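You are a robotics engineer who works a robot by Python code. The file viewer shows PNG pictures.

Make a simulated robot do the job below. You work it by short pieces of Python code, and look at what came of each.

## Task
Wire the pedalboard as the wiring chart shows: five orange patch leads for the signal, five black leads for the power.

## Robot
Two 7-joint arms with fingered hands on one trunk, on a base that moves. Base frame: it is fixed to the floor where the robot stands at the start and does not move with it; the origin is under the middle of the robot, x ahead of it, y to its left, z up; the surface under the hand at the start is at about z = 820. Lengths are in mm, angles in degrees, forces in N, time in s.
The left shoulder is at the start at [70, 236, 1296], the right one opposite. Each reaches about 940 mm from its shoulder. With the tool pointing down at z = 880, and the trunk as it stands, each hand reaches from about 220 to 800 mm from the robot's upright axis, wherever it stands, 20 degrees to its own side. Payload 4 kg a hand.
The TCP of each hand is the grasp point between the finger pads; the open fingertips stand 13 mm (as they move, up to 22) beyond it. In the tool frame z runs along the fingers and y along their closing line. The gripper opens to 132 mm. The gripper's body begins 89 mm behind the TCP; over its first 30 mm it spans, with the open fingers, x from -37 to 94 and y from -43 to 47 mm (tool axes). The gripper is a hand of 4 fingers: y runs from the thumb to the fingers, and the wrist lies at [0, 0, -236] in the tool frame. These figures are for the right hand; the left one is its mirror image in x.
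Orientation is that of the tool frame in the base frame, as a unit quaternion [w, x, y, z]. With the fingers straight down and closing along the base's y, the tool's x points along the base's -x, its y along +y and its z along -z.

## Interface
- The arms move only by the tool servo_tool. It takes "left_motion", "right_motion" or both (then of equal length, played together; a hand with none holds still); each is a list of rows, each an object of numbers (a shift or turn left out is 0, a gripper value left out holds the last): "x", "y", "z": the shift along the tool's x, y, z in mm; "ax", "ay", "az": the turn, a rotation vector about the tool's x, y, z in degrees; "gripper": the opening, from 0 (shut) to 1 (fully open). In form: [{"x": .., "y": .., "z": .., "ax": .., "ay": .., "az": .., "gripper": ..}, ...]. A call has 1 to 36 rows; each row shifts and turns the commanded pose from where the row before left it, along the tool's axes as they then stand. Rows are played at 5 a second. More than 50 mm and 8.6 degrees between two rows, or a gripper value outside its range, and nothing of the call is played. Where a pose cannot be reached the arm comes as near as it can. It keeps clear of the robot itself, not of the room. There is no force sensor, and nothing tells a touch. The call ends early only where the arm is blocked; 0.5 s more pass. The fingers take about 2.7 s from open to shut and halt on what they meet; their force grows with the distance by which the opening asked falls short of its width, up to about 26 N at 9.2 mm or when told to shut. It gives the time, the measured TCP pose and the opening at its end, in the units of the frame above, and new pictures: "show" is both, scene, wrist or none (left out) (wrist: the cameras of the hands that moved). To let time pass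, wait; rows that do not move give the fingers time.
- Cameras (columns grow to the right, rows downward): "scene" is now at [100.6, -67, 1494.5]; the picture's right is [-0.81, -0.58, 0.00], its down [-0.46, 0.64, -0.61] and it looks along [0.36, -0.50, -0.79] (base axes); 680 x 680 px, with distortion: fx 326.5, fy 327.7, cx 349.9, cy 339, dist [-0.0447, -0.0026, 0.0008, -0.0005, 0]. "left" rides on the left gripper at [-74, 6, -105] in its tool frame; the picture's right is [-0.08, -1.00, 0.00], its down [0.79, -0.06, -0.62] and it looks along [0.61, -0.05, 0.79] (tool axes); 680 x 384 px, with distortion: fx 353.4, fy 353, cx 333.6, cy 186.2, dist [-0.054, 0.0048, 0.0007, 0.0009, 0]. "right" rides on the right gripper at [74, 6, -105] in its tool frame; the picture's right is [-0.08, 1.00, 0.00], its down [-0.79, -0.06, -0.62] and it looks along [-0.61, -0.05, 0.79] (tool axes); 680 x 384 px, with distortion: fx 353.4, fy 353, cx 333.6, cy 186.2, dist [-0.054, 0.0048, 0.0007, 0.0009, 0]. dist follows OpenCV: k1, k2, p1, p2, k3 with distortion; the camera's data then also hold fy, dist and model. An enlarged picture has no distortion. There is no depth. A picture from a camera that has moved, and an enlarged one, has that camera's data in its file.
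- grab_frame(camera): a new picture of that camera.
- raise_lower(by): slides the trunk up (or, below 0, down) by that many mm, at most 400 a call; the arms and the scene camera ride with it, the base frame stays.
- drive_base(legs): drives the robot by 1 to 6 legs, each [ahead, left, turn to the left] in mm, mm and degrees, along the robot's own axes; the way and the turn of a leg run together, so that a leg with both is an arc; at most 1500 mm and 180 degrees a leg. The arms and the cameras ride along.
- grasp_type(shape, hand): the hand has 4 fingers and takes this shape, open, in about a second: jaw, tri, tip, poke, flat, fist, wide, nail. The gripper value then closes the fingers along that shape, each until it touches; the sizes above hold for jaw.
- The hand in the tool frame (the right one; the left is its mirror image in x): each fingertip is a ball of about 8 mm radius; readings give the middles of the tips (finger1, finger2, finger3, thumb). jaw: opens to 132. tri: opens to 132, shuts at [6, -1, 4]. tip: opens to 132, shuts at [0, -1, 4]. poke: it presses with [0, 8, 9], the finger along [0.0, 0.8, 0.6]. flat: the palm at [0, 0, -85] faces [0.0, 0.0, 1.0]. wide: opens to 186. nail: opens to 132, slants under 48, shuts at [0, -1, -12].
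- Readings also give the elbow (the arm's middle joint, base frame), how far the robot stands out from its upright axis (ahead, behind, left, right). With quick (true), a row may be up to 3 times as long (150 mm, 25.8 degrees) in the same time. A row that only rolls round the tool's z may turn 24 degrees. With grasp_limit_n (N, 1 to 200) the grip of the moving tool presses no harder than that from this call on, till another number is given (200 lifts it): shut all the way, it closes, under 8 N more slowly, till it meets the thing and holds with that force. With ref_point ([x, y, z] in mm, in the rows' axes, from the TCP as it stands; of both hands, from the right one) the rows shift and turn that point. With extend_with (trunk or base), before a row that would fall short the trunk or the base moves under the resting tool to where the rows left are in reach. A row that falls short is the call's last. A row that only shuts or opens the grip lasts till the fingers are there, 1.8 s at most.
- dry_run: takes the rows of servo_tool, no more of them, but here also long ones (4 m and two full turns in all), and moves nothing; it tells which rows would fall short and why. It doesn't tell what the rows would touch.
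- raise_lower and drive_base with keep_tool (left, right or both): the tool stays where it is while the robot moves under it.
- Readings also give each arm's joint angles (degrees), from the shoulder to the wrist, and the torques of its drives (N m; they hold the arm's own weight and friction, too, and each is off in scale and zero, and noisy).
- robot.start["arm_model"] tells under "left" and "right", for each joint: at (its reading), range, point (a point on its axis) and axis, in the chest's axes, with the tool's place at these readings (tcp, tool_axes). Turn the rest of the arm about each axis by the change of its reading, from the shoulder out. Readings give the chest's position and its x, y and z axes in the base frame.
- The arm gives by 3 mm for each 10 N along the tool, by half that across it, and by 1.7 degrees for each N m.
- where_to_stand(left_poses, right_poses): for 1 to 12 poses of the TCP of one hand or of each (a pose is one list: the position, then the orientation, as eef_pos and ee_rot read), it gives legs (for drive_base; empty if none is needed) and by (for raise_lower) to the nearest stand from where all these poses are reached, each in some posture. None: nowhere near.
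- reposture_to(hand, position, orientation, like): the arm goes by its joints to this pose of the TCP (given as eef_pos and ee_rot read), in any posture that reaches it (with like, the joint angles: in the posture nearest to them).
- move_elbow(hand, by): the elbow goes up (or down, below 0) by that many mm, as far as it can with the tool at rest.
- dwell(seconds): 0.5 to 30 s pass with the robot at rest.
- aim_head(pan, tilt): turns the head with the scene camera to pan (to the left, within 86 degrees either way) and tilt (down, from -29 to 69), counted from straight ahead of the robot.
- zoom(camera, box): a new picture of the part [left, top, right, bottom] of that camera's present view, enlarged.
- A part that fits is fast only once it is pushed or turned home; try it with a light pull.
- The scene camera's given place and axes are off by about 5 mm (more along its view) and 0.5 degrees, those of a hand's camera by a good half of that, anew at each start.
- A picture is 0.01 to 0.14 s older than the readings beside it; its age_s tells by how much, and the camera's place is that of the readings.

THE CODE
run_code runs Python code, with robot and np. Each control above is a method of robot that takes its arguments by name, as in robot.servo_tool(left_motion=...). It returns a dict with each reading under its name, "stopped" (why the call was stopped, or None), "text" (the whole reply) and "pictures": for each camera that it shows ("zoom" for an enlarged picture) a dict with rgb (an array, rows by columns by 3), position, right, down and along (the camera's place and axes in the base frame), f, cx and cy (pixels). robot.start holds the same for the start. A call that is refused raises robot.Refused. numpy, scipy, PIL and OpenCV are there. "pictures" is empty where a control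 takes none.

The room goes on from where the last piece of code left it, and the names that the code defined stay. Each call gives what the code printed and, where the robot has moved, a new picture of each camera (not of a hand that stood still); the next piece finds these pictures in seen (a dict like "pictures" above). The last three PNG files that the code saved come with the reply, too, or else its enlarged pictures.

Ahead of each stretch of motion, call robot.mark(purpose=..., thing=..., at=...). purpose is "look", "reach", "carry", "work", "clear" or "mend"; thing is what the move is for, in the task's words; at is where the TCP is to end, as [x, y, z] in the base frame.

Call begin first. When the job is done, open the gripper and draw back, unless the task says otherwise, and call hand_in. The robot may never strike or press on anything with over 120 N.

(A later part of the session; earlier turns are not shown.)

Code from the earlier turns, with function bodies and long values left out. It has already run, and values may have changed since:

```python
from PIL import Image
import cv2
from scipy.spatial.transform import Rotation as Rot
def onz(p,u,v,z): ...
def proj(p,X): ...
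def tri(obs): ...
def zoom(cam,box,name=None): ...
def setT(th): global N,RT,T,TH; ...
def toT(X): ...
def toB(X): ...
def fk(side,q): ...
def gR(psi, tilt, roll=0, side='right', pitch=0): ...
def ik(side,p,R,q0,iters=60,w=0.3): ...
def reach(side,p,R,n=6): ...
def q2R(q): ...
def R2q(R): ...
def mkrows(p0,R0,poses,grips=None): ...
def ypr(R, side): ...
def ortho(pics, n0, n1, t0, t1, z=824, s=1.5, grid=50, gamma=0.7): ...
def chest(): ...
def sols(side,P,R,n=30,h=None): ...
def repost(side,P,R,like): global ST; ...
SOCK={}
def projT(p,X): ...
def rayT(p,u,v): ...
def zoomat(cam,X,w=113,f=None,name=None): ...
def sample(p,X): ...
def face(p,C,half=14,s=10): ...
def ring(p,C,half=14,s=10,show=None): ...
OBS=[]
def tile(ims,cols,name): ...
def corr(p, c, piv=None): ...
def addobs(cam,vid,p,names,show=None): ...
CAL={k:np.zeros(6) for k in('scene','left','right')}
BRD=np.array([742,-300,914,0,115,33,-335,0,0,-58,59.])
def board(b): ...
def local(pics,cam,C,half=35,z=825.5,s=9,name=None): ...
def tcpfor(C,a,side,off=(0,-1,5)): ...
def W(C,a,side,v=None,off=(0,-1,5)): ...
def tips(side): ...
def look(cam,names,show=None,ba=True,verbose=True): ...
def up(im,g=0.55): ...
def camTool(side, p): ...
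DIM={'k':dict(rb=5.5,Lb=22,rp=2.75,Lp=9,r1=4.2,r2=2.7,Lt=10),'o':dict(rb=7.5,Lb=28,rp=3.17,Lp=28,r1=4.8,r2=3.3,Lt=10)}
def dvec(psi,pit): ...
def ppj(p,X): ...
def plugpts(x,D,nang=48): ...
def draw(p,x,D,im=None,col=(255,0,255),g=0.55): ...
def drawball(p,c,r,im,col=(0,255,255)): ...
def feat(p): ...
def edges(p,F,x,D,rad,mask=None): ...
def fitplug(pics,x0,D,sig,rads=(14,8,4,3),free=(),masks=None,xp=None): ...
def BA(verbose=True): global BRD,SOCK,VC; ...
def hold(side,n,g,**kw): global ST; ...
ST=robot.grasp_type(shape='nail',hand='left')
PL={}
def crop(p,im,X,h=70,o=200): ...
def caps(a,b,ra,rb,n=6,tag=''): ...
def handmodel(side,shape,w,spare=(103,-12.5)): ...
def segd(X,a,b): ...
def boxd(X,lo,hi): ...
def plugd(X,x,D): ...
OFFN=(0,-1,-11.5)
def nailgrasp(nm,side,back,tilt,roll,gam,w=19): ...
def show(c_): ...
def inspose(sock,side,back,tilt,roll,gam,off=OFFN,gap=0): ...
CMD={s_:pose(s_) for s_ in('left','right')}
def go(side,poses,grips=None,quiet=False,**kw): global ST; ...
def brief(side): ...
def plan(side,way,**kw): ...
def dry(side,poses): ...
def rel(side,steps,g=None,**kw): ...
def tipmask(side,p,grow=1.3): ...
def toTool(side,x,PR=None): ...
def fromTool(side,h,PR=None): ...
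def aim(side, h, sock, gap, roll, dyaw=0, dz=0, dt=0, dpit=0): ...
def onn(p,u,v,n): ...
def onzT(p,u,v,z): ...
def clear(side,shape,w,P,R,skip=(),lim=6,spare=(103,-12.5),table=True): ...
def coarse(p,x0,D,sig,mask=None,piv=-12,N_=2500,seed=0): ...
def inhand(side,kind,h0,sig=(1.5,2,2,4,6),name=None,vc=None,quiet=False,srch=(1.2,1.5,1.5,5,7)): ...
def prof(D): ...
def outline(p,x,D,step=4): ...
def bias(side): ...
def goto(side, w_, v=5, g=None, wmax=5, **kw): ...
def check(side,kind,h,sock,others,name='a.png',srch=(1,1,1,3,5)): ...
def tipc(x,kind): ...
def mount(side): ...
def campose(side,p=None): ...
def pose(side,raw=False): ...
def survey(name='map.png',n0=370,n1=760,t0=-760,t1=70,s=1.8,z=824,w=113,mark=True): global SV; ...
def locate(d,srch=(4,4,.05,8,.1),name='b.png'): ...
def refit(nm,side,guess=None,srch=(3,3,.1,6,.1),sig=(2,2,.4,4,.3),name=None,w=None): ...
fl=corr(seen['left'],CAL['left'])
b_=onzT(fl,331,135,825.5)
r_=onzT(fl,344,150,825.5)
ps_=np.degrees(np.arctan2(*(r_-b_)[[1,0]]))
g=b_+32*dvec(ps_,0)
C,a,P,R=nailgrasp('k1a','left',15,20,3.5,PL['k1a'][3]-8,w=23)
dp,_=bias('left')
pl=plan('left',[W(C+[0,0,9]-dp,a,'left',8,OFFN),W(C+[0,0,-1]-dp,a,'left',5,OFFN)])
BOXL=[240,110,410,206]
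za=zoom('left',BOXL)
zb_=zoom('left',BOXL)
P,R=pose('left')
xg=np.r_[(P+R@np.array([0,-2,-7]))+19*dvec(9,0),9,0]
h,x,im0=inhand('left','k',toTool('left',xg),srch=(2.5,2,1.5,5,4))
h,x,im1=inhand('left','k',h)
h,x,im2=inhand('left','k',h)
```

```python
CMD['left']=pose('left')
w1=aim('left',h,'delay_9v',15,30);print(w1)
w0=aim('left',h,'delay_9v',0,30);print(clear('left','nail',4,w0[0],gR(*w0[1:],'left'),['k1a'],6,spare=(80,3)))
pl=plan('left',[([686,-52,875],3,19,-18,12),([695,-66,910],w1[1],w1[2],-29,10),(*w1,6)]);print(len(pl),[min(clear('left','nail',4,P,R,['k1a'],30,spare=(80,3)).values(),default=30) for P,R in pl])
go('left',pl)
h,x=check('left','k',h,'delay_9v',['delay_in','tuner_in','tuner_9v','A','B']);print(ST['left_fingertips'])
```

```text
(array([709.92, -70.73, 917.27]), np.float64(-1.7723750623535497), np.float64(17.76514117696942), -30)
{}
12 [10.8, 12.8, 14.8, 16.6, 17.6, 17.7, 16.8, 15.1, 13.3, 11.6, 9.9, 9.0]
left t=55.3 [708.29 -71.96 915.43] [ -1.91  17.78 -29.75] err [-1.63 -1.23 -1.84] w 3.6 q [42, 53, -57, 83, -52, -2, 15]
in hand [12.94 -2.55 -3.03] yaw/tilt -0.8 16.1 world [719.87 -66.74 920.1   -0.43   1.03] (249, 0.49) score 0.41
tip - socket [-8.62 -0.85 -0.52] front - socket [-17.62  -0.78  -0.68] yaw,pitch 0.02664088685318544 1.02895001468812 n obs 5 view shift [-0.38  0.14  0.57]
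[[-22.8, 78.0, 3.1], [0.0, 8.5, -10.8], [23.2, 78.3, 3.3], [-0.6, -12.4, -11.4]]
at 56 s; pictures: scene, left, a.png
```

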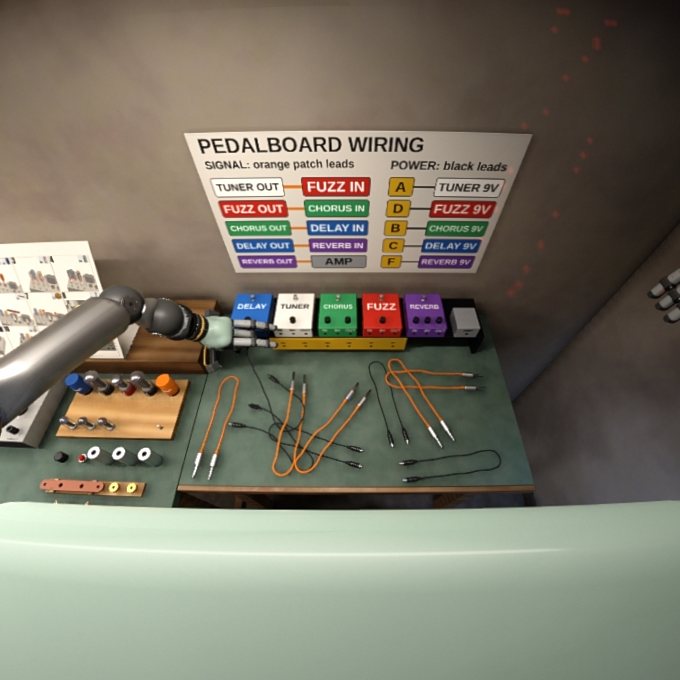

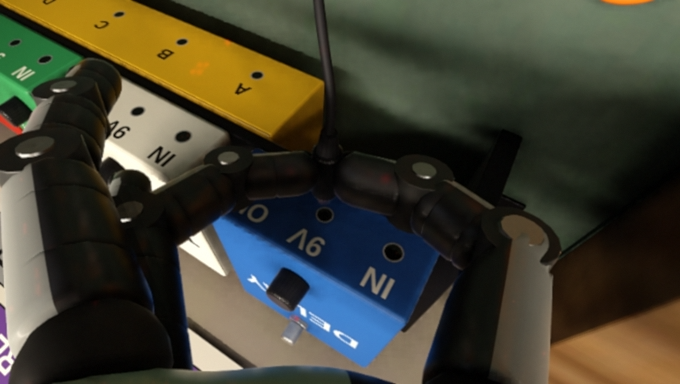

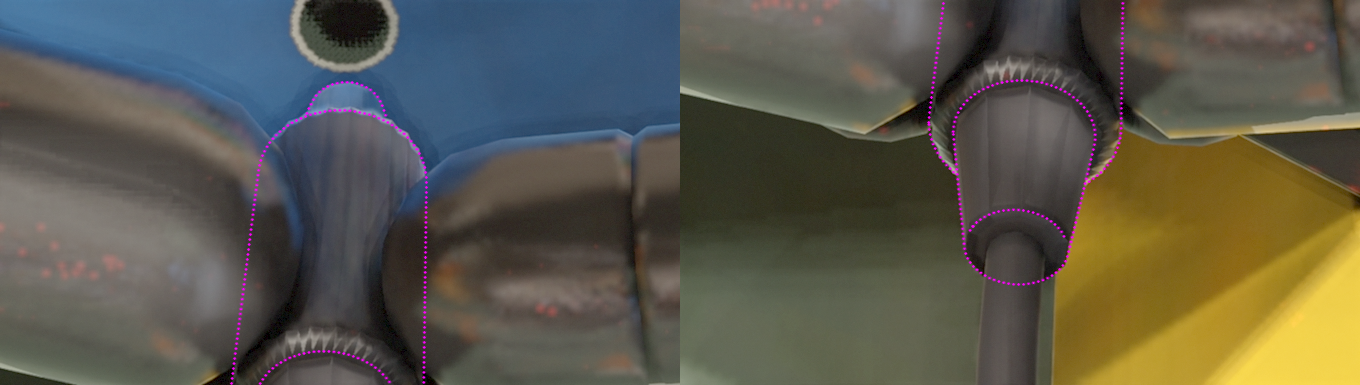

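```python
robot.mark(purpose='work',thing='black plug into DELAY 9V',at=list(toB([726,-71,917])))
rel('left',[(2.5,.75,.6),(3,0,0)])
h,x=check('left','k',h,'delay_9v',['delay_in','tuner_in','tuner_9v','A','B'])
```

```text
left t=56.2 [714.61 -71.34 916.96] [ -1.92  17.71 -29.79] err [-0.81 -1.36 -0.91] w 3.6 q [42, 52, -57, 81, -52, -1, 15]
in hand [12.11 -3.03 -1.96] yaw/tilt -0.9 15.7 world [725.72 -66.32 920.27  -0.17   1.31] (284, 0.5) score 0.43
tip - socket [-2.85 -0.37 -0.39] front - socket [-11.85  -0.34  -0.59] yaw,pitch 0.2858250469531469 1.3052440995505408 n obs 5 view shift [-0.91 -0.02 -0.83]
at 56 s; pictures: scene, left, a.png
```

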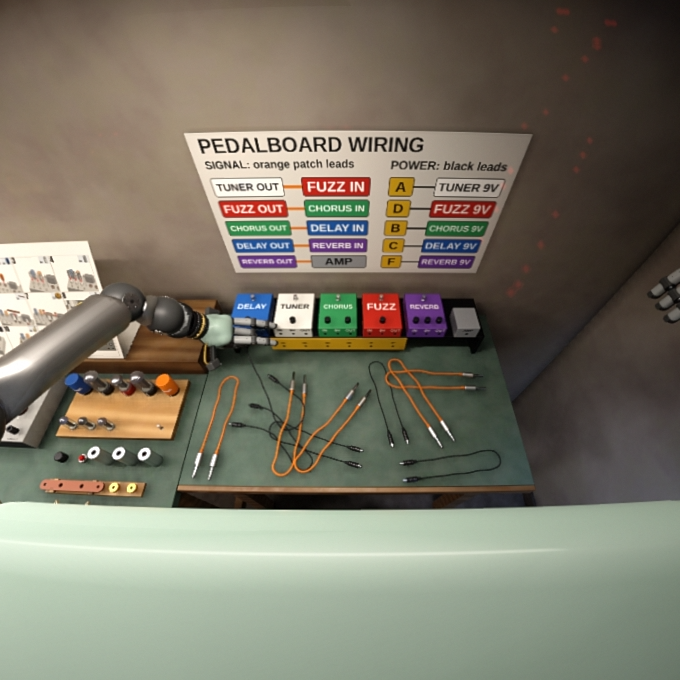

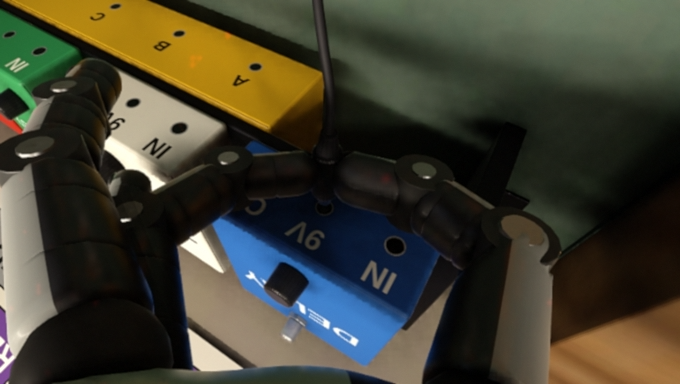

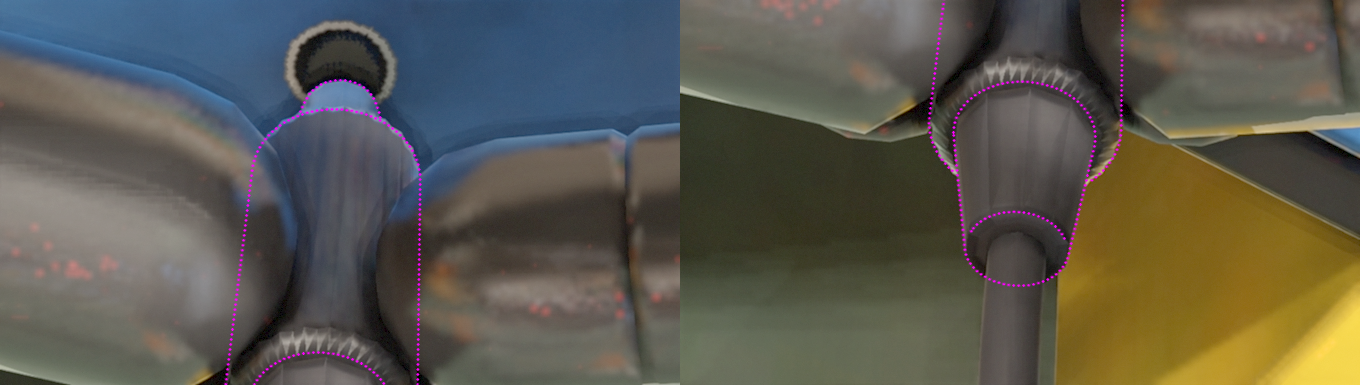

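```python
def check(side,kind,h,sock,others,name='a.png',srch=(1,1,1,3,5)):
    global PRC
    v=look(side,others,verbose=False);vc=VC.get((side,v),np.zeros(6));h,x,im=inhand(side,kind,h,srch=srch,quiet=True)
    PRC=campose(side,corr(robot.grab_frame(camera=side)['pictures'][side],vc));x=fromTool(side,h,PRC);d=dvec(x[3],x[4]);Rb=Rot.from_euler('z',BRD[3],degrees=True).as_matrix()
    print('h',h[0],'yaw/tilt %.1f %.1f'%(np.degrees(np.arcsin(h[1][1])),np.degrees(np.arctan2(h[1][2],abs(h[1][0])))),'| tip',(x[:3]+DIM[kind]['Lp']*d-SOCK[sock])@Rb,'front',(x[:3]-SOCK[sock])@Rb,'yaw,pitch %.1f %.1f'%(x[3]-BRD[3],x[4]),'obs',sum(o[1]==v for o in OBS),'true-cmd',PRC[0]-CMD[side][0])
    Image.fromarray(im).save(name);return h,x
OT=['delay_in','tuner_in','tuner_9v','A','B']
h,x=check('left','k',h,'delay_9v',OT)
rel('left',[(1,.35,.35),(2,0,0),(2,0,0),(2,0,0)])
h,x=check('left','k',h,'delay_9v',OT,srch=(2,1,1,3,5))
```

```text
h [13.2  -2.5  -2.48] yaw/tilt -0.9 15.6 | tip [-2.95 -0.53 -0.2 ] front [-11.95  -0.58  -0.41] yaw,pitch 0.3 1.4 obs 5 true-cmd [-1.72 -1.42 -1.64]
left t=57.5 [718.28 -71.15 915.84] [ -2.02  17.64 -29.6 ] err [-4.14 -1.52 -2.38] w 3.3 q [43, 51, -57, 79, -53, -1, 14]
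h [11.12 -2.44 -4.23] yaw/tilt 0.0 7.6 | tip [0.62 0.94 2.14] front [-8.26  0.4   0.76] yaw,pitch 3.4 8.8 obs 5 true-cmd [-2.67 -1.34 -1.77]
at 58 s; pictures: scene, left, a.png
```

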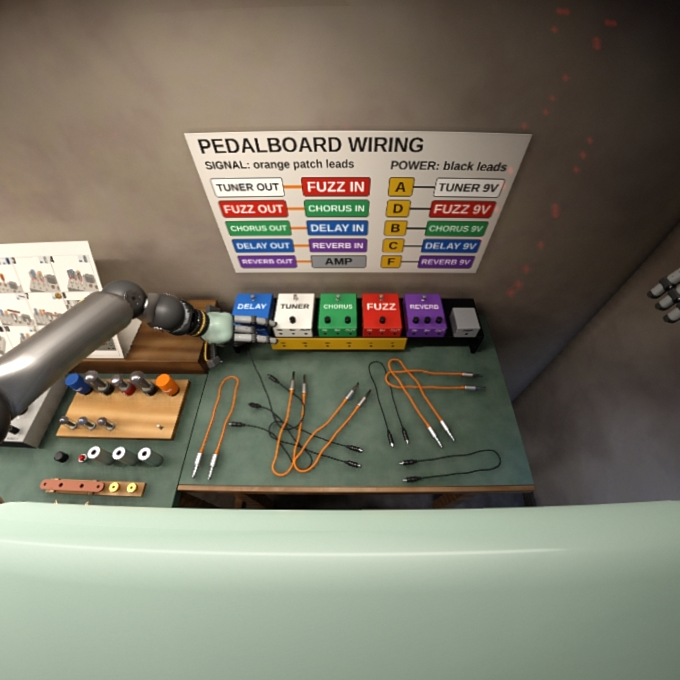

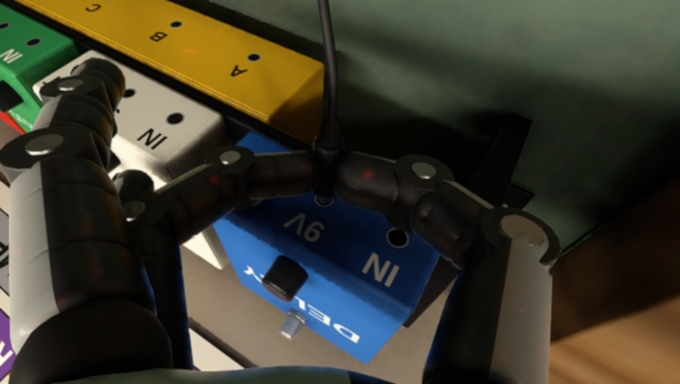

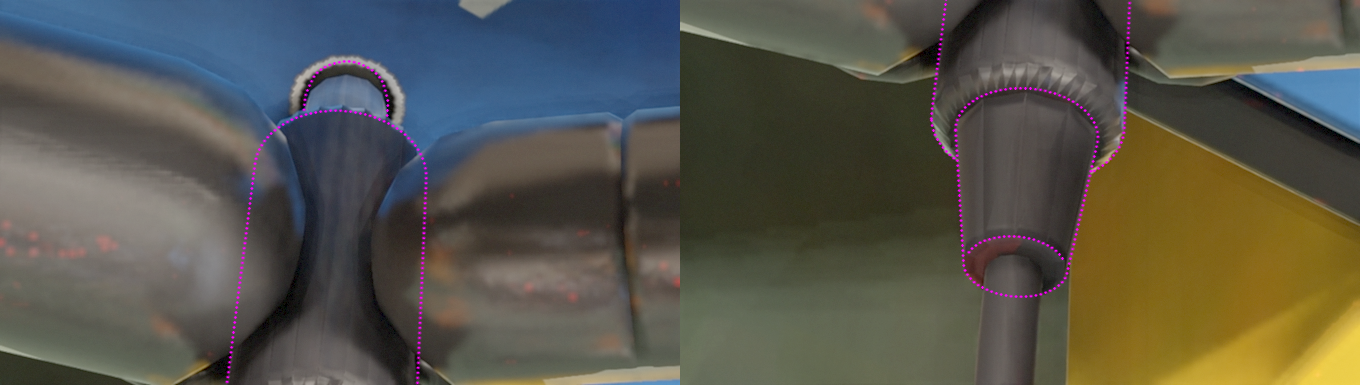

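```python
vs=look('scene',['tuner_9v','tuner_out','A','B','C','D','chorus_in','chorus_out','fuzz_in'],verbose=False);print(VC[('scene',vs)])
ps=corr(zoomat('scene',x[:3]),CAL['scene']+VC[('scene',vs)]);u=ppj(ps,x[:3]-20*dvec(x[3],x[4]))
im=draw(ps,x,DIM['k']);a1=crop(ps,im,x[:3]-18*dvec(x[3],x[4]),60,500);a2=crop(ps,(255*(ps['rgb']/255.)**.5).astype(np.uint8),x[:3]-18*dvec(x[3],x[4]),60,500)
pz=zoomat('left',SOCK['delay_9v']);a3=cv2.resize(up(pz['rgb'])[92:292,240:440],(500,500),interpolation=cv2.INTER_CUBIC)
tile([a1,a2,a3],3,'a.png')
```

```text
[-0.06 -0.1  -0.15 -0.01  0.    0.01]
at 58 s; pictures: a.png
```

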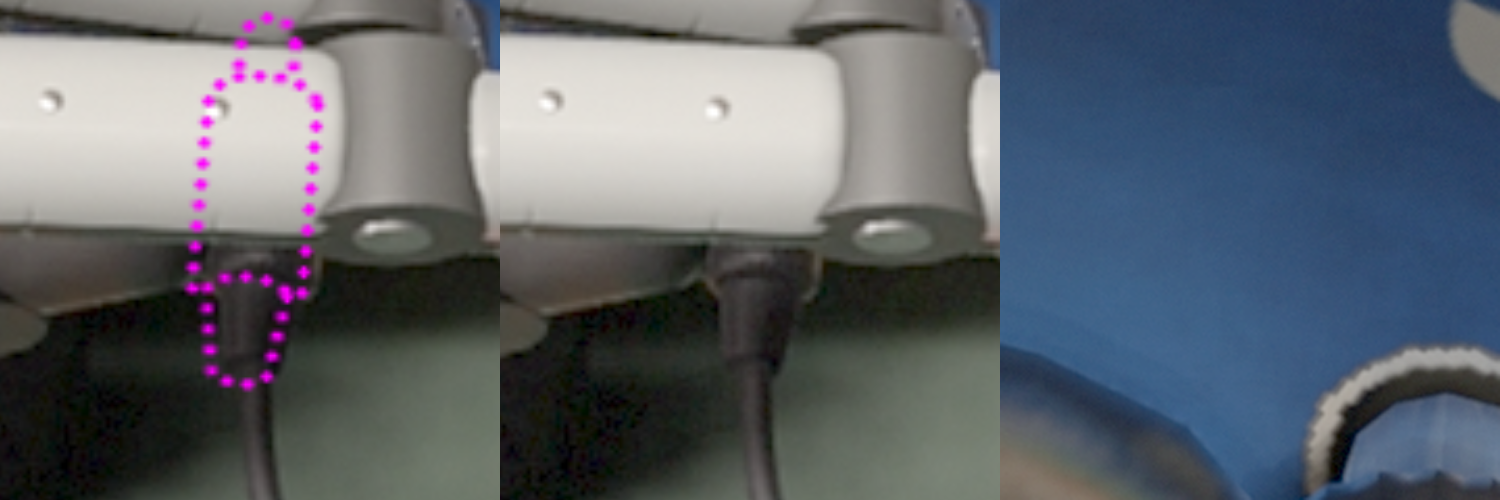

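```python
vl=max(k[1] for k in VC if k[0]=='left');cal=CAL['left']+VC[('left',vl)];d=dvec(x[3],x[4])
pa=corr(zoomat('left',x[:3]-2*d),cal);pb=corr(zoomat('left',x[:3]-27*d),cal)
ms=[tipmask('left',p) for p in(pa,pb)]
ut=ppj(pa,x[:3]+7*d);cv2.circle(ms[0],(int(ut[0]),int(ut[1])),42,1,-1)
vcut=ppj(ps,x[:3]-19*d)[1]
def up4(p,X,h=40,k=4):
    u=ppj(p,X);l,t=int(u[0])-h,int(u[1])-h;q=dict(p);q['rgb']=cv2.resize(p['rgb'][t:t+2*h,l:l+2*h],None,fx=k,fy=k,interpolation=cv2.INTER_CUBIC)
    q['f']=p['f']*k;q['cx']=(p['cx']-l+.5)*k-.5;q['cy']=(p['cy']-t+.5)*k-.5;return q
ps4=up4(ps,x[:3]-25*d,40,2);vcut=ppj(ps4,x[:3]-19*d)[1]
o_=toT(pa['position']);ims=[]
for s_ in(1,1.01,1.02,1.03):
    D={k:v*s_ for k,v in DIM['k'].items()};x0=np.r_[o_+(x[:3]-o_)*s_,x[3:]]
    xx,_,q=fitplug([pa,pb],x0,D,[1.5,2,2,4,4],(6,4,3),masks=[(lambda u,m=m:m[int(u[1]),int(u[0])]>0) for m in ms])
    print(s_,xx,q,'tip',xx[:3]+D['Lp']*dvec(xx[3],xx[4])-SOCK['delay_9v']);p8=up4(ps,x[:3]-25*d,25,8);ims.append(draw(p8,xx,D,g=.45))
tile(ims,4,'a.png')
```

```text
1 [728.94 -65.15 921.73   3.36   9.24] (231, 0.42) tip [0.3  1.36 2.23]
1.01 [730.06 -65.54 921.04   3.33   9.2 ] (233, 0.39) tip [1.51 0.97 1.56]
1.02 [731.19 -65.92 920.39   3.35   9.26] (231, 0.42) tip [2.72 0.59 0.94]
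1.03 [732.3  -66.3  919.71   3.35   9.21] (234, 0.46) tip [3.93 0.22 0.26]
at 58 s; pictures: a.png
```

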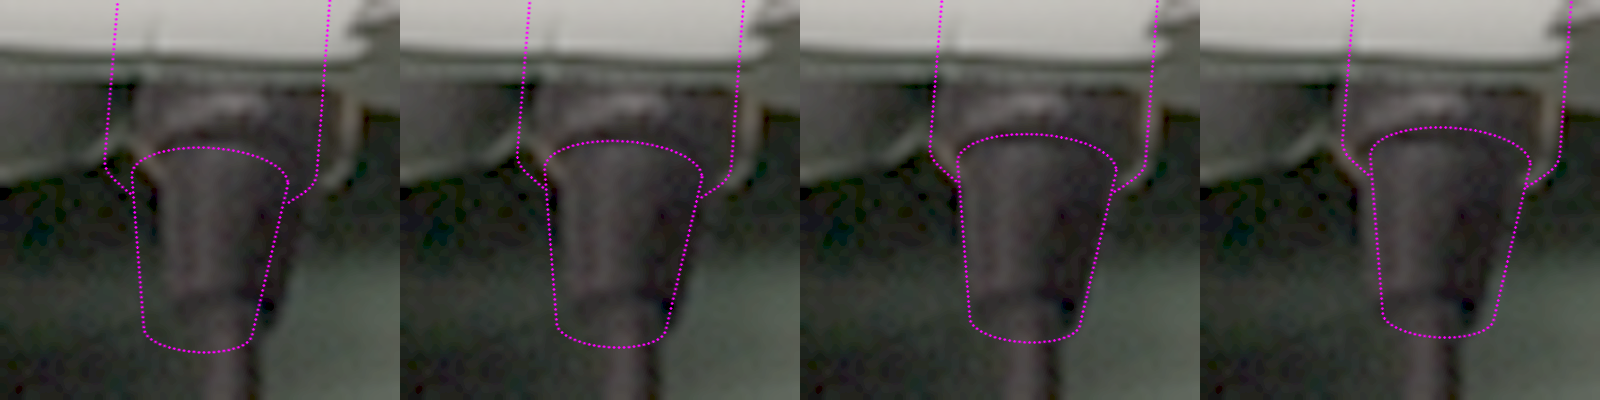

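```python
DIM['k']={k:v*1.021 for k,v in DIM['k'].items()}
rel('left',[(0,.7,2.3),(1,0,.2),(1.5,0,0),(1.5,0,0)])
h,x=check('left','k',(h[0]+[1.5,0,2],h[1]),'delay_9v',OT,srch=(2,1,1,3,5));print(ST['left_fingertips'])
```

```text
left t=58.8 [721.44 -71.28 918.  ] [ -1.83  17.32 -29.72] err [-4.99 -2.35 -2.72] w 1.4 q [44, 51, -58, 79, -54, -1, 14]
h [11.62 -3.03 -0.88] yaw/tilt -0.0 10.4 | tip [3.86 0.25 0.39] front [-5.27 -0.07 -0.59] yaw,pitch 2.0 6.2 obs 5 true-cmd [-5.19 -1.55 -2.6 ]
[[-23.1, 77.9, 4.5], [-0.2, 7.9, -10.5], [24.0, 77.7, 3.4], [-0.6, -12.4, -11.4]]
at 59 s; pictures: scene, a.png
```

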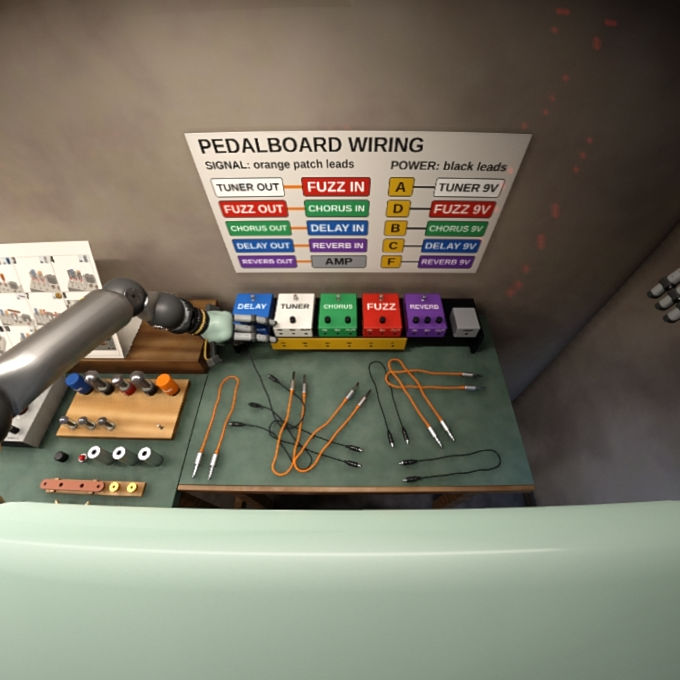

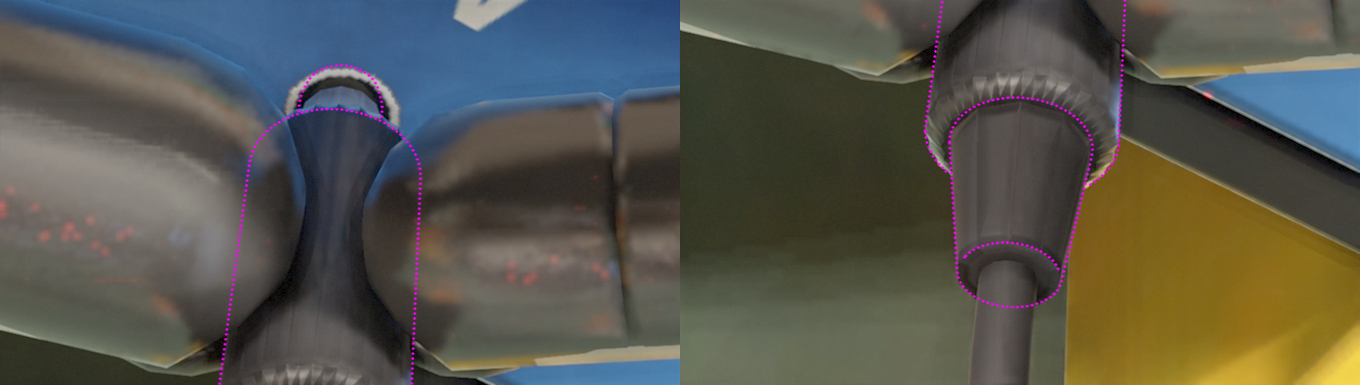

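```python
print(tips('left'),ST['left_joint torques'])
rel('left',[(-2.8,0.2,0.2),(0,.4,1.3)])
h,x=check('left','k',h,'delay_9v',OT,srch=(1.5,1,1,3,5));print(ST['left_fingertips'],ST['left_joint torques'])
```

```text
[[ 698.4  -143.77  946.92]
 [ 718.06  -73.09  930.57]
 [ 743.26 -137.55  959.91]
 [ 717.98  -55.08  921.15]] [20.42, 8.63, 10.2, 2.44, 3.27, -0.21, 0.0]
left t=59.4 [722.13 -68.99 919.12] [ -1.85  17.53 -29.7 ] err [-1.49 -0.66 -3.09] w 1.0 q [44, 51, -57, 79, -54, -1, 14]
h [11.49 -3.11 -0.24] yaw/tilt -0.1 12.2 | tip [3.89 0.18 0.27] front [-5.26 -0.02 -0.46] yaw,pitch 1.3 4.6 obs 5 true-cmd [-2.35 -1.82 -3.4 ]
[[-23.1, 77.9, 4.5], [-0.3, 8.6, -9.5], [24.0, 77.7, 3.4], [-0.6, -12.4, -11.4]] [19.5, 9.0, 9.56, 3.3, 1.89, 0.33, -0.04]
at 59 s; pictures: scene, a.png
```

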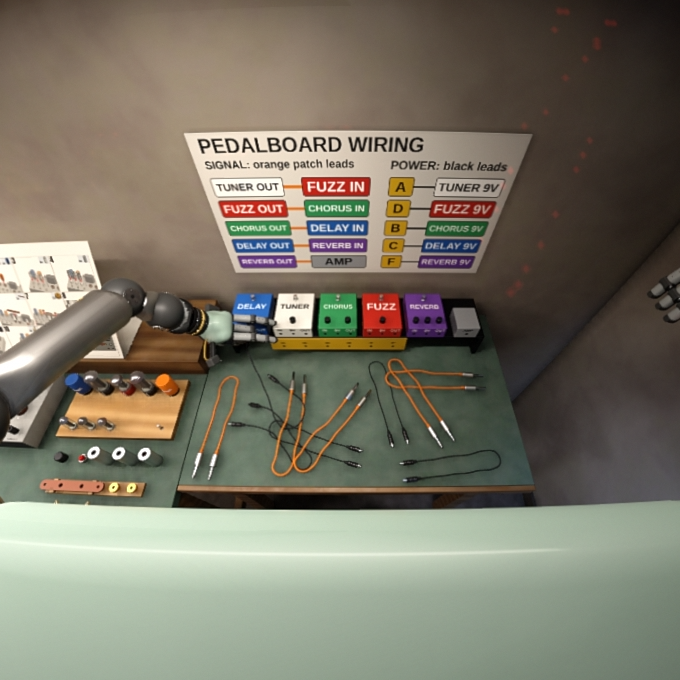

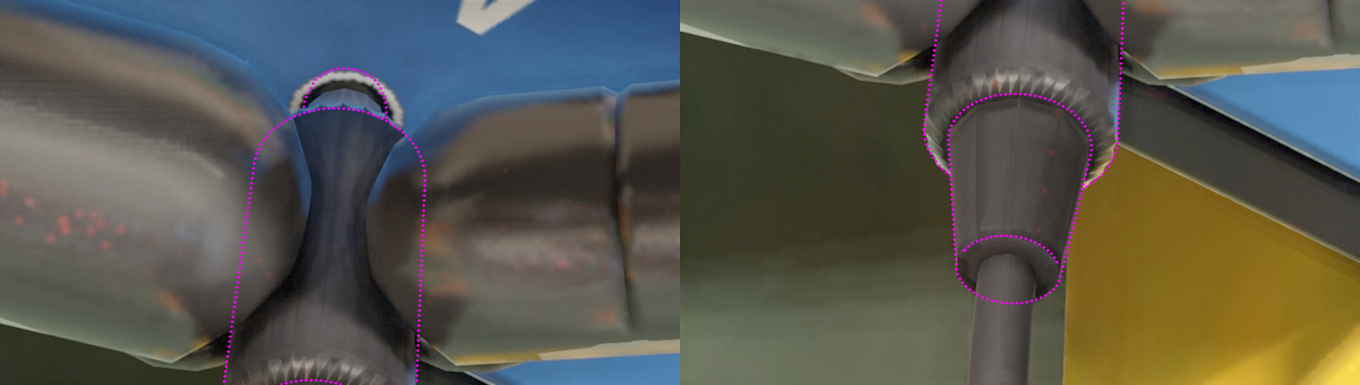

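```python
rel('left',[(2.5,0,0),(2,0,0),(2,0,0),(1.5,0,0)])
h,x=check('left','k',h,'delay_9v',OT,srch=(2.5,1,1.5,3,5));print(ST['left_fingertips'],ST['left_joint torques'])
```

```text
left t=60.3 [726.97 -69.42 919.18] [ -2.    17.52 -29.67] err [-4.65 -1.09 -3.04] w 1.0 q [45, 50, -58, 77, -54, 0, 14]
h [11.23 -3.1  -0.47] yaw/tilt -0.3 13.1 | tip [8.8  0.69 1.02] front [-0.37  0.55  0.44] yaw,pitch 0.8 3.7 obs 4 true-cmd [-5.09 -1.34 -2.66]
[[-23.1, 77.9, 4.5], [-0.3, 8.6, -9.5], [24.0, 77.7, 3.4], [-0.6, -12.4, -11.4]] [20.79, 8.32, 10.14, 1.8, 3.43, -0.24, -0.1]
at 60 s; pictures: scene, left, a.png
```

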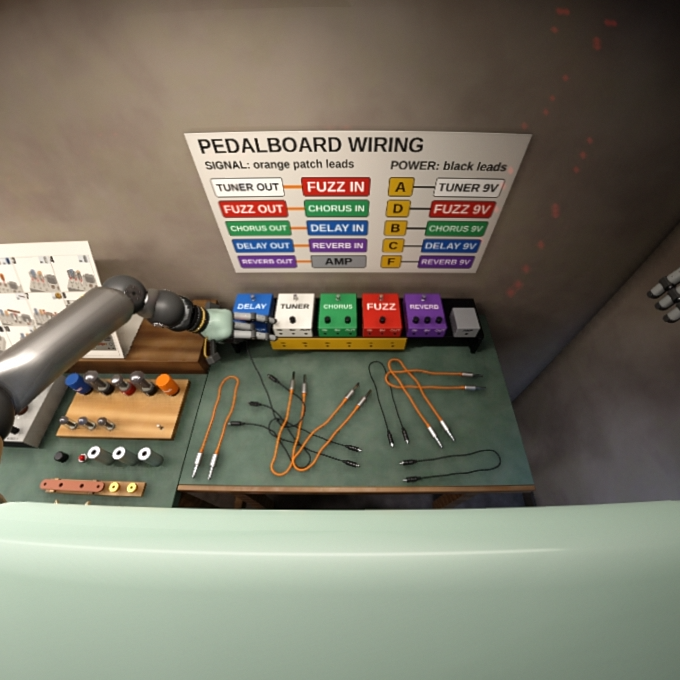

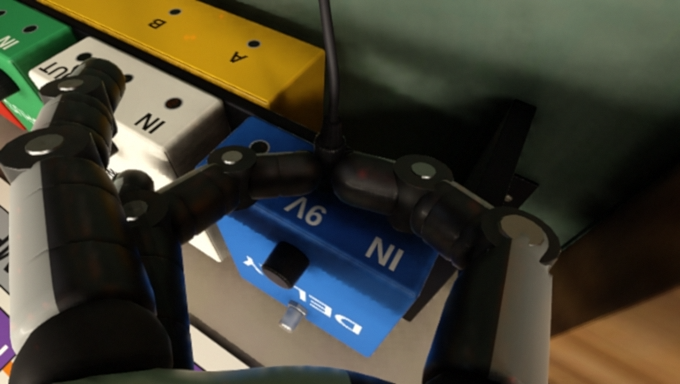

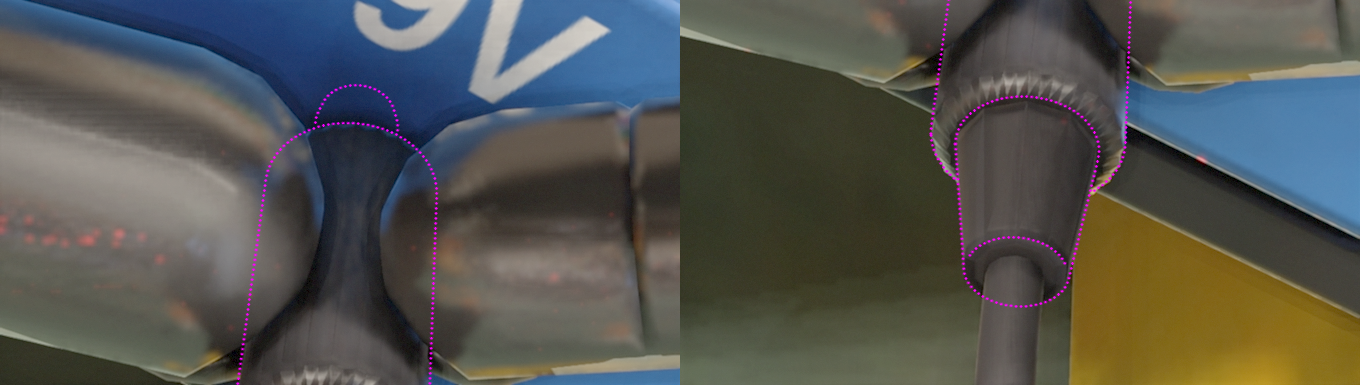

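```python
rel('left',[(1,0,0),(1,0,0)])
h,x=check('left','k',h,'delay_9v',OT,srch=(1.5,1,1,3,4));print(ST['left_joint torques'])
rel('left',[(-3.5,0,-.7),(-3.3,0,0)])
h,x=check('left','k',h,'delay_9v',OT,srch=(1.5,1,1,3,4));print(ST['left_joint torques'])
```

```text
left t=61.0 [727.42 -69.96 919.05] [ -1.83  17.38 -29.64] err [-6.2  -1.63 -3.17] w 1.1 q [45, 50, -58, 77, -54, 0, 14]
h [10.06 -3.13 -0.21] yaw/tilt -0.4 15.0 | tip [8.99 0.6  0.72] front [-0.19  0.57  0.42] yaw,pitch 0.2 1.9 obs 4 true-cmd [-5.89 -1.16 -2.19]
[21.45, 7.5, 10.6, 1.58, 3.71, -0.25, -0.12]
left t=63.3 [728.17 -69.49 920.65] [ -1.79  17.76 -29.65] err [ 1.35 -1.16 -0.87] w 2.3 q [44, 51, -57, 78, -54, -1, 14]
h [10.37 -3.2   0.41] yaw/tilt -1.0 15.1 | tip [9.1  0.26 0.37] front [-0.08  0.13  0.07] yaw,pitch 0.8 1.9 obs 3 true-cmd [ 0.57 -1.41 -1.38]
[15.08, 6.56, 6.93, 4.25, 0.14, 1.01, -0.04]
at 63 s; pictures: scene, a.png
```

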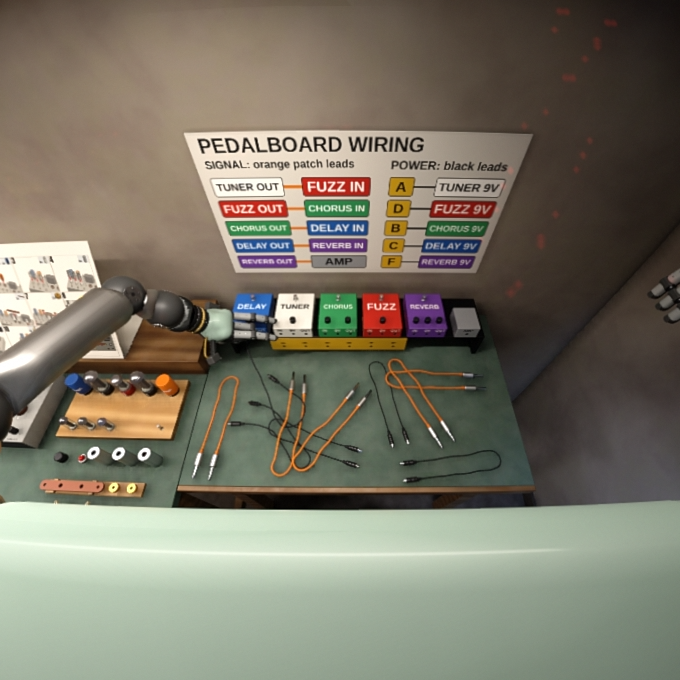

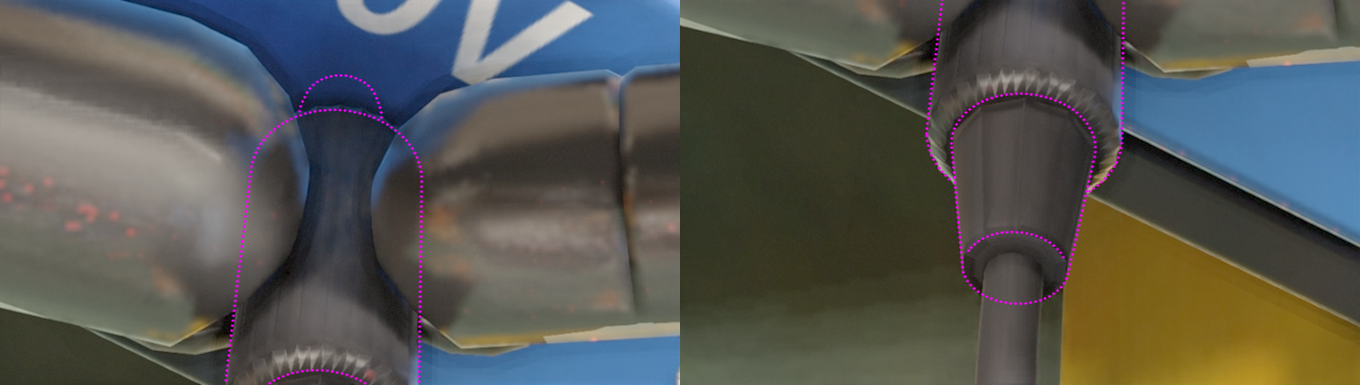

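```python
def plugged(nm,sock): PL[nm]=np.r_[SOCK[sock],BRD[3],0];DONE[sock]=nm
DONE={};plugged('k1a','delay_9v')
P,R=CMD['left'];robot.mark(purpose='clear',thing='black plug in DELAY 9V',at=list(toB(P-R[:,2]*30-[15,0,0])))
rel('left',[(1.8,0,.5)],g=0.145);hold('left',1,0.145)
a0=ypr(R,'left')
pl=plan('left',[(P-R[:,2]*16-[3,0,0],*a0,8),(P+[-45,-8,22],0,20,-20,15),W([630,-125,905],(25,22,-6),'left',20,OFFN)])
print(len(pl),[min(clear('left','nail',19,P_,R_,[],30).values(),default=30) for P_,R_ in pl])
go('left',pl);print(ST['left_joint torques'])
zoomat('scene',SOCK['delay_9v'],name='a.png')
```

```text
left t=64.8 [728.42 -69.55 921.7 ] [ -1.88  17.75 -29.76] err [-0.2  -1.22 -0.32] w 17.7 q [44, 50, -57, 78, -54, -1, 14]
left t=65.5 [728.47 -69.65 921.71] [ -1.89  17.76 -29.76] err [-0.15 -1.32 -0.31] w 18.2 q [44, 50, -57, 78, -54, -1, 14]
11 [3.9, 7.3, 13.1, 19.7, 22.5, 29.7, 30, 30, 30, 30, 30]
left t=68.3 [ 634.96 -126.58  891.51] [25.2  21.83 -5.93] err [ 0.17 -1.49 -3.  ] w 18.2 q [40, 41, -64, 103, -69, -56, 65]
[14.19, 4.6, 7.04, 3.86, 0.44, -0.34, -0.04]
at 68 s; pictures: scene, left, a.png
```

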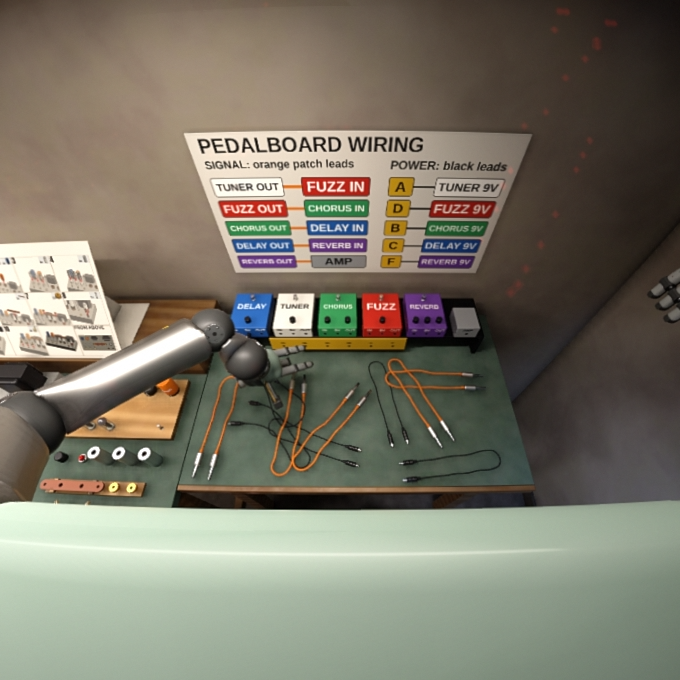

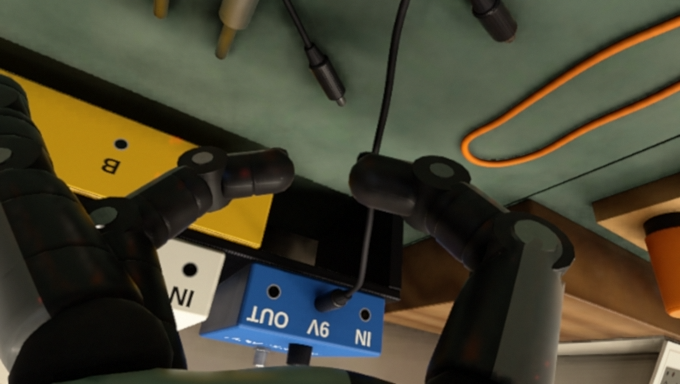

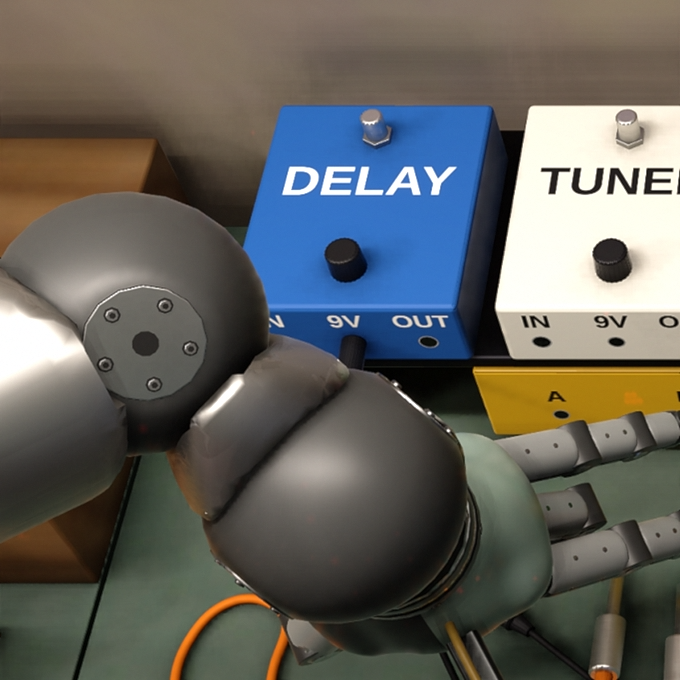

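```python
def view(side,names=None):
    # true hand pose from the sockets in view
    global PRC,VCUR
    v=look(side,names or [s for s in SOCK if s not in DONE],verbose=False);VCUR=VC.get((side,v),np.zeros(6))
    PRC=campose(side,corr(robot.grab_frame(camera=side)['pictures'][side],VCUR));print('obs',sum(o[1]==v for o in OBS),'true-cmd',PRC[0]-CMD[side][0]);return PRC[0]-CMD[side][0]
def refit(nm,side,guess=None,srch=(3,3,.1,6,.1),sig=(2,2,.4,4,.3),name=None,w=None,vc=0):
    D=DIM[nm[0]];x0=PL[nm] if guess is None else np.array([guess[0],guess[1],820+D['rb'],guess[2],0.]);cal=CAL[side]+vc
    f=corr(robot.grab_frame(camera=side)['pictures'][side],cal)
    dist=np.linalg.norm(toT(f['position'])-x0[:3]);w=w or int(max(113,(200 if nm[0]=='k' else 270)*135/dist))
    p=corr(zoomat(side,x0[:3]-(14 if nm[0]=='k' else 8)*dvec(x0[3],0),w,f),cal);m=tipmask(side,p)
    x1,top=coarse(p,x0,D,srch,m);x,_,q=fitplug([p],x1,D,sig,(6,4,3),masks=[lambda u:m[int(u[1]),int(u[0])]>0])
    print(nm,x,'moved',x-x0,q,'%.2f'%top);im=draw(p,x,D)[::-1,::-1]
    if name:Image.fromarray(im).save(name)
    return x,im
dp=view('left',['delay_in','delay_out','tuner_in','B'])
x,im=refit('k1b','left',srch=(7,7,.1,10,.1),vc=VCUR,sig=(3,3,2,4,.3));PL['k1b']=x
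fl=corr(seen['left'],CAL['left']+VCUR);print('o2a tip',onzT(fl,222,55,827),'o2b tip',onzT(fl,161,14,827))
Image.fromarray(im).save('a.png');print(CAL)
for yaw in(20,27,33):
  for tilt,roll in[(20,3.5),(25,5)]:
    C,a,P,R=nailgrasp('k1b','left',19,tilt,roll,PL['k1b'][3]-yaw,w=21);print(yaw,tilt,roll,show(clear('left','nail',21,P,R,['k1b'],4)))
```

```text
obs 4 true-cmd [-1.52 -1.15 -1.93]
k1b [ 662.82 -111.33  825.73   54.59    0.63] moved [1.16 0.65 0.19 3.08 0.55] (253, 0.5) 0.52
o2a tip [ 673.38 -173.68  827.  ] o2b tip [ 666.14 -205.42  827.  ]
{'scene': array([ -1.23,   0.95, -14.4 ,  -0.01,   0.07,   0.08]), 'left': array([ 5.49,  3.56, -3.89, -0.36,  0.  ,  0.1 ]), 'right': array([-0.73,  1.25,  3.78, -0.12,  0.  , -0.  ])}
20 20 3.5 {'rear/mat': 1.9, 'fmid/o2a': 2.6, 'ftip/mat': 3.3}
20 25 5 {'rear/mat': 3.3, 'fmid/o2a': 3.7}
27 20 3.5 {'rear/mat': 1.9, 'ftip/mat': 3.3, 'fmid/o2a': 3.5}
27 25 5 {'rear/mat': 3.3}
33 20 3.5 {'rear/mat': 1.9, 'front/supply': 3.2, 'ftip/mat': 3.3}
33 25 5 {'rear/mat': 3.3}
at 68 s; pictures: a.png
```

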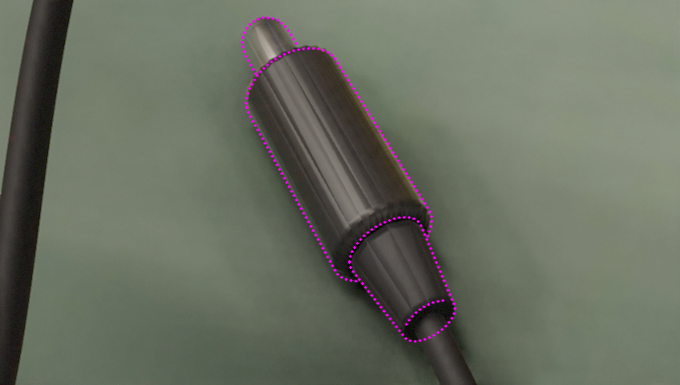

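```python
BIAS={'left':dp.copy(),'right':np.zeros(3)}
C,a,P,R=nailgrasp('k1b','left',21.3,25,5,PL['k1b'][3]-31,w=21)
robot.mark(purpose='reach',thing='black power lead for C',at=list(toB(P)))
pl=plan('left',[W(C+[-2,-1,16]-dp,a,'left',16,OFFN),W(C+[0,0,-1]-dp,a,'left',5,OFFN)])
go('left',pl,[0.165]*len(pl));print(tips('left'),ST['left_joint torques'])
za=zoom('left',BOXL)
robot.mark(purpose='carry',thing='black power lead to socket C',at=list(toB([715,-270,858])))
hold('left',2,0.025,grasp_limit_n=5);print(ST['left_fingertips'],tips('left'))
P,R=pose('left');xg=np.r_[(P+R@np.array([0,-2,-4]))+18*dvec(33,0),33,0];xg[2]=826
h,x,im0=inhand('left','k',toTool('left',xg),srch=(2.5,2,1.5,6,4))
Image.fromarray(np.vstack([np.hstack([up(za['rgb']),up(zoom('left',BOXL)['rgb'])]),im0])).save('a.png')
```

```text
left t=70.3 [ 656.55 -128.17  820.23] [30.68 25.1  -4.64] err [-0.59 -1.5  -1.25] w 21.7 q [39, 36, -72, 90, -47, -59, 54]
[[ 686.52 -227.8   829.6 ]
 [ 662.3  -145.76  830.1 ]
 [ 721.31 -206.38  848.96]
 [ 640.8  -111.44  830.79]] [13.24, 3.81, 5.06, 3.95, 0.41, 0.21, -0.04]
left t=71.8 [ 656.68 -128.51  819.53] [30.7  25.05 -4.89] err [-0.47 -1.84 -1.95] w 5.4 q [39, 36, -72, 90, -47, -59, 54]
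[[-23.2, 97.9, -8.0], [-0.6, 9.6, -10.3], [22.4, 93.7, -4.4], [0.0, -14.2, -12.5]] [[ 685.6  -225.03  825.31]
 [ 656.95 -138.57  829.39]
 [ 719.6  -198.39  840.94]
 [ 644.41 -118.22  829.6 ]]
in hand [22.38 -3.67  4.92] yaw/tilt 5.2 27.3 world [ 673.82 -113.59  824.22   25.35   -1.77] (217, 0.74) score 0.25
at 72 s; pictures: scene, left, a.png
```

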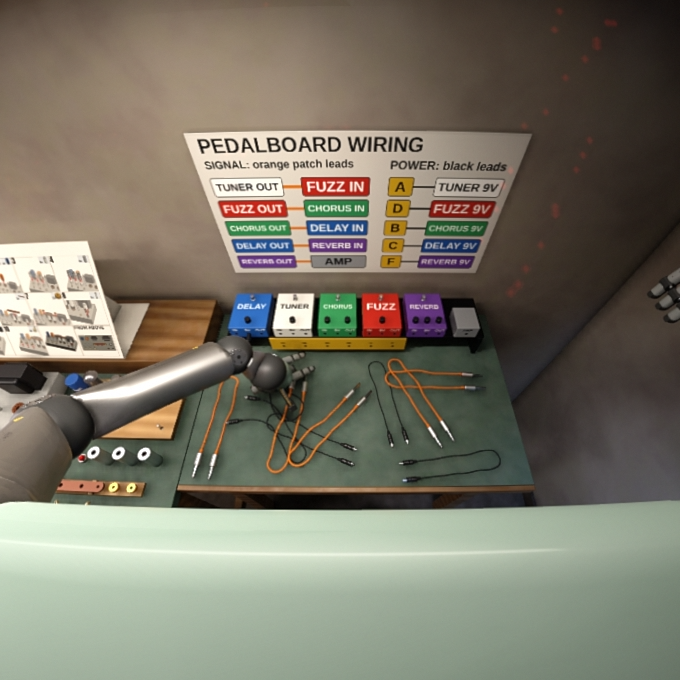

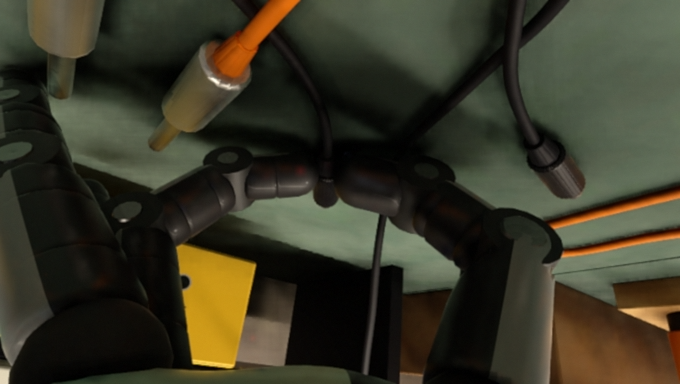

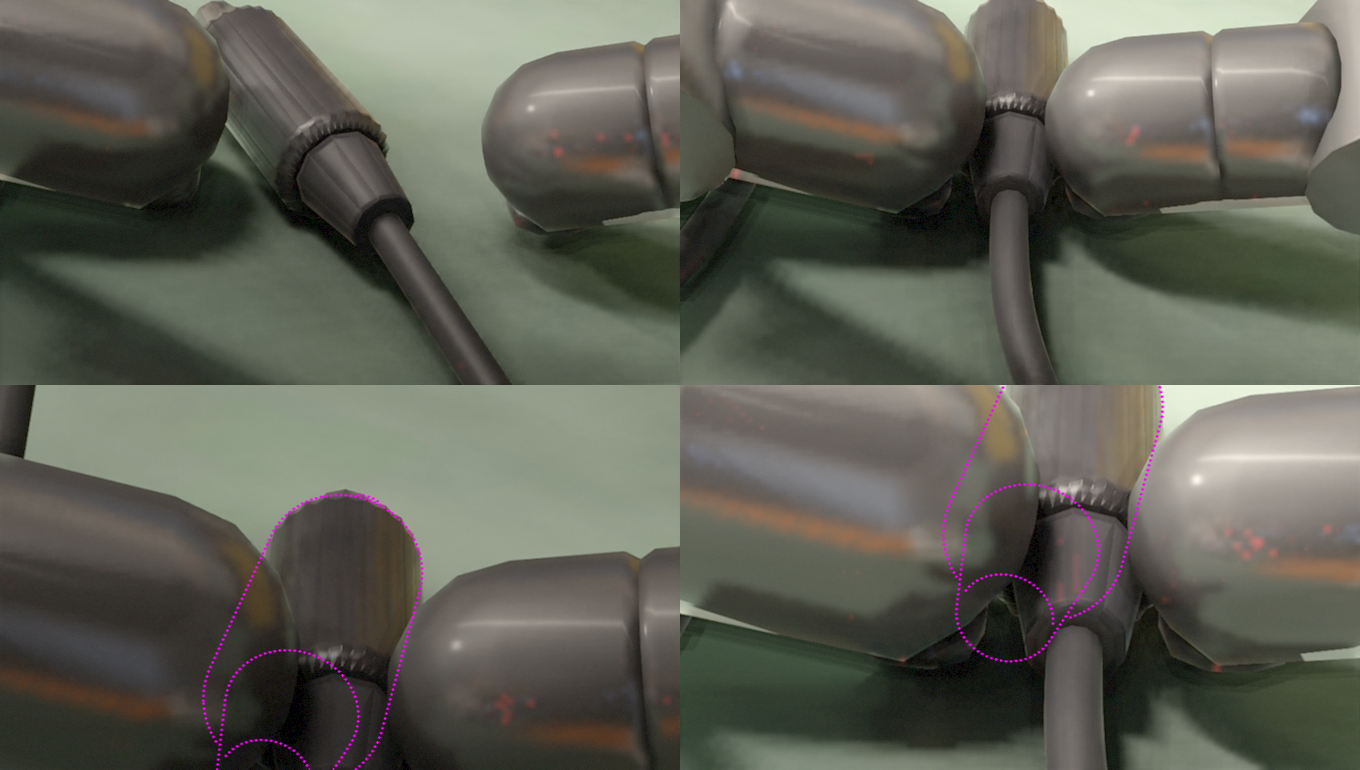

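```python
rel('left',[(0,0,5),(0,0,7)])
za=zoom('left',BOXL);print(ST['left_fingertips'])
P,R=pose('left');xg=np.r_[(P+R@np.array([0,-2,-5]))+23*dvec(31,0),31,0]
h,x,im0=inhand('left','k',toTool('left',xg),srch=(1.5,1,1.5,2,6),sig=(1,1,1,2,4))
Image.fromarray(np.vstack([np.hstack([up(za['rgb'])]*2),im0])).save('a.png')
```

```text
left t=72.8 [ 655.1  -128.29  830.42] [30.75 25.09 -4.89] err [-2.05 -1.61 -3.06] w 4.3 q [39, 36, -70, 92, -50, -60, 56]
[[-23.0, 89.3, -1.6], [-0.6, 9.6, -10.3], [22.9, 88.6, -1.9], [0.0, -14.2, -12.5]]
in hand [22.23 -4.13  4.64] yaw/tilt -2.8 23.8 world [ 671.76 -113.07  835.28   33.62    1.05] (218, 0.53) score 0.37
at 73 s; pictures: scene, left, a.png
```

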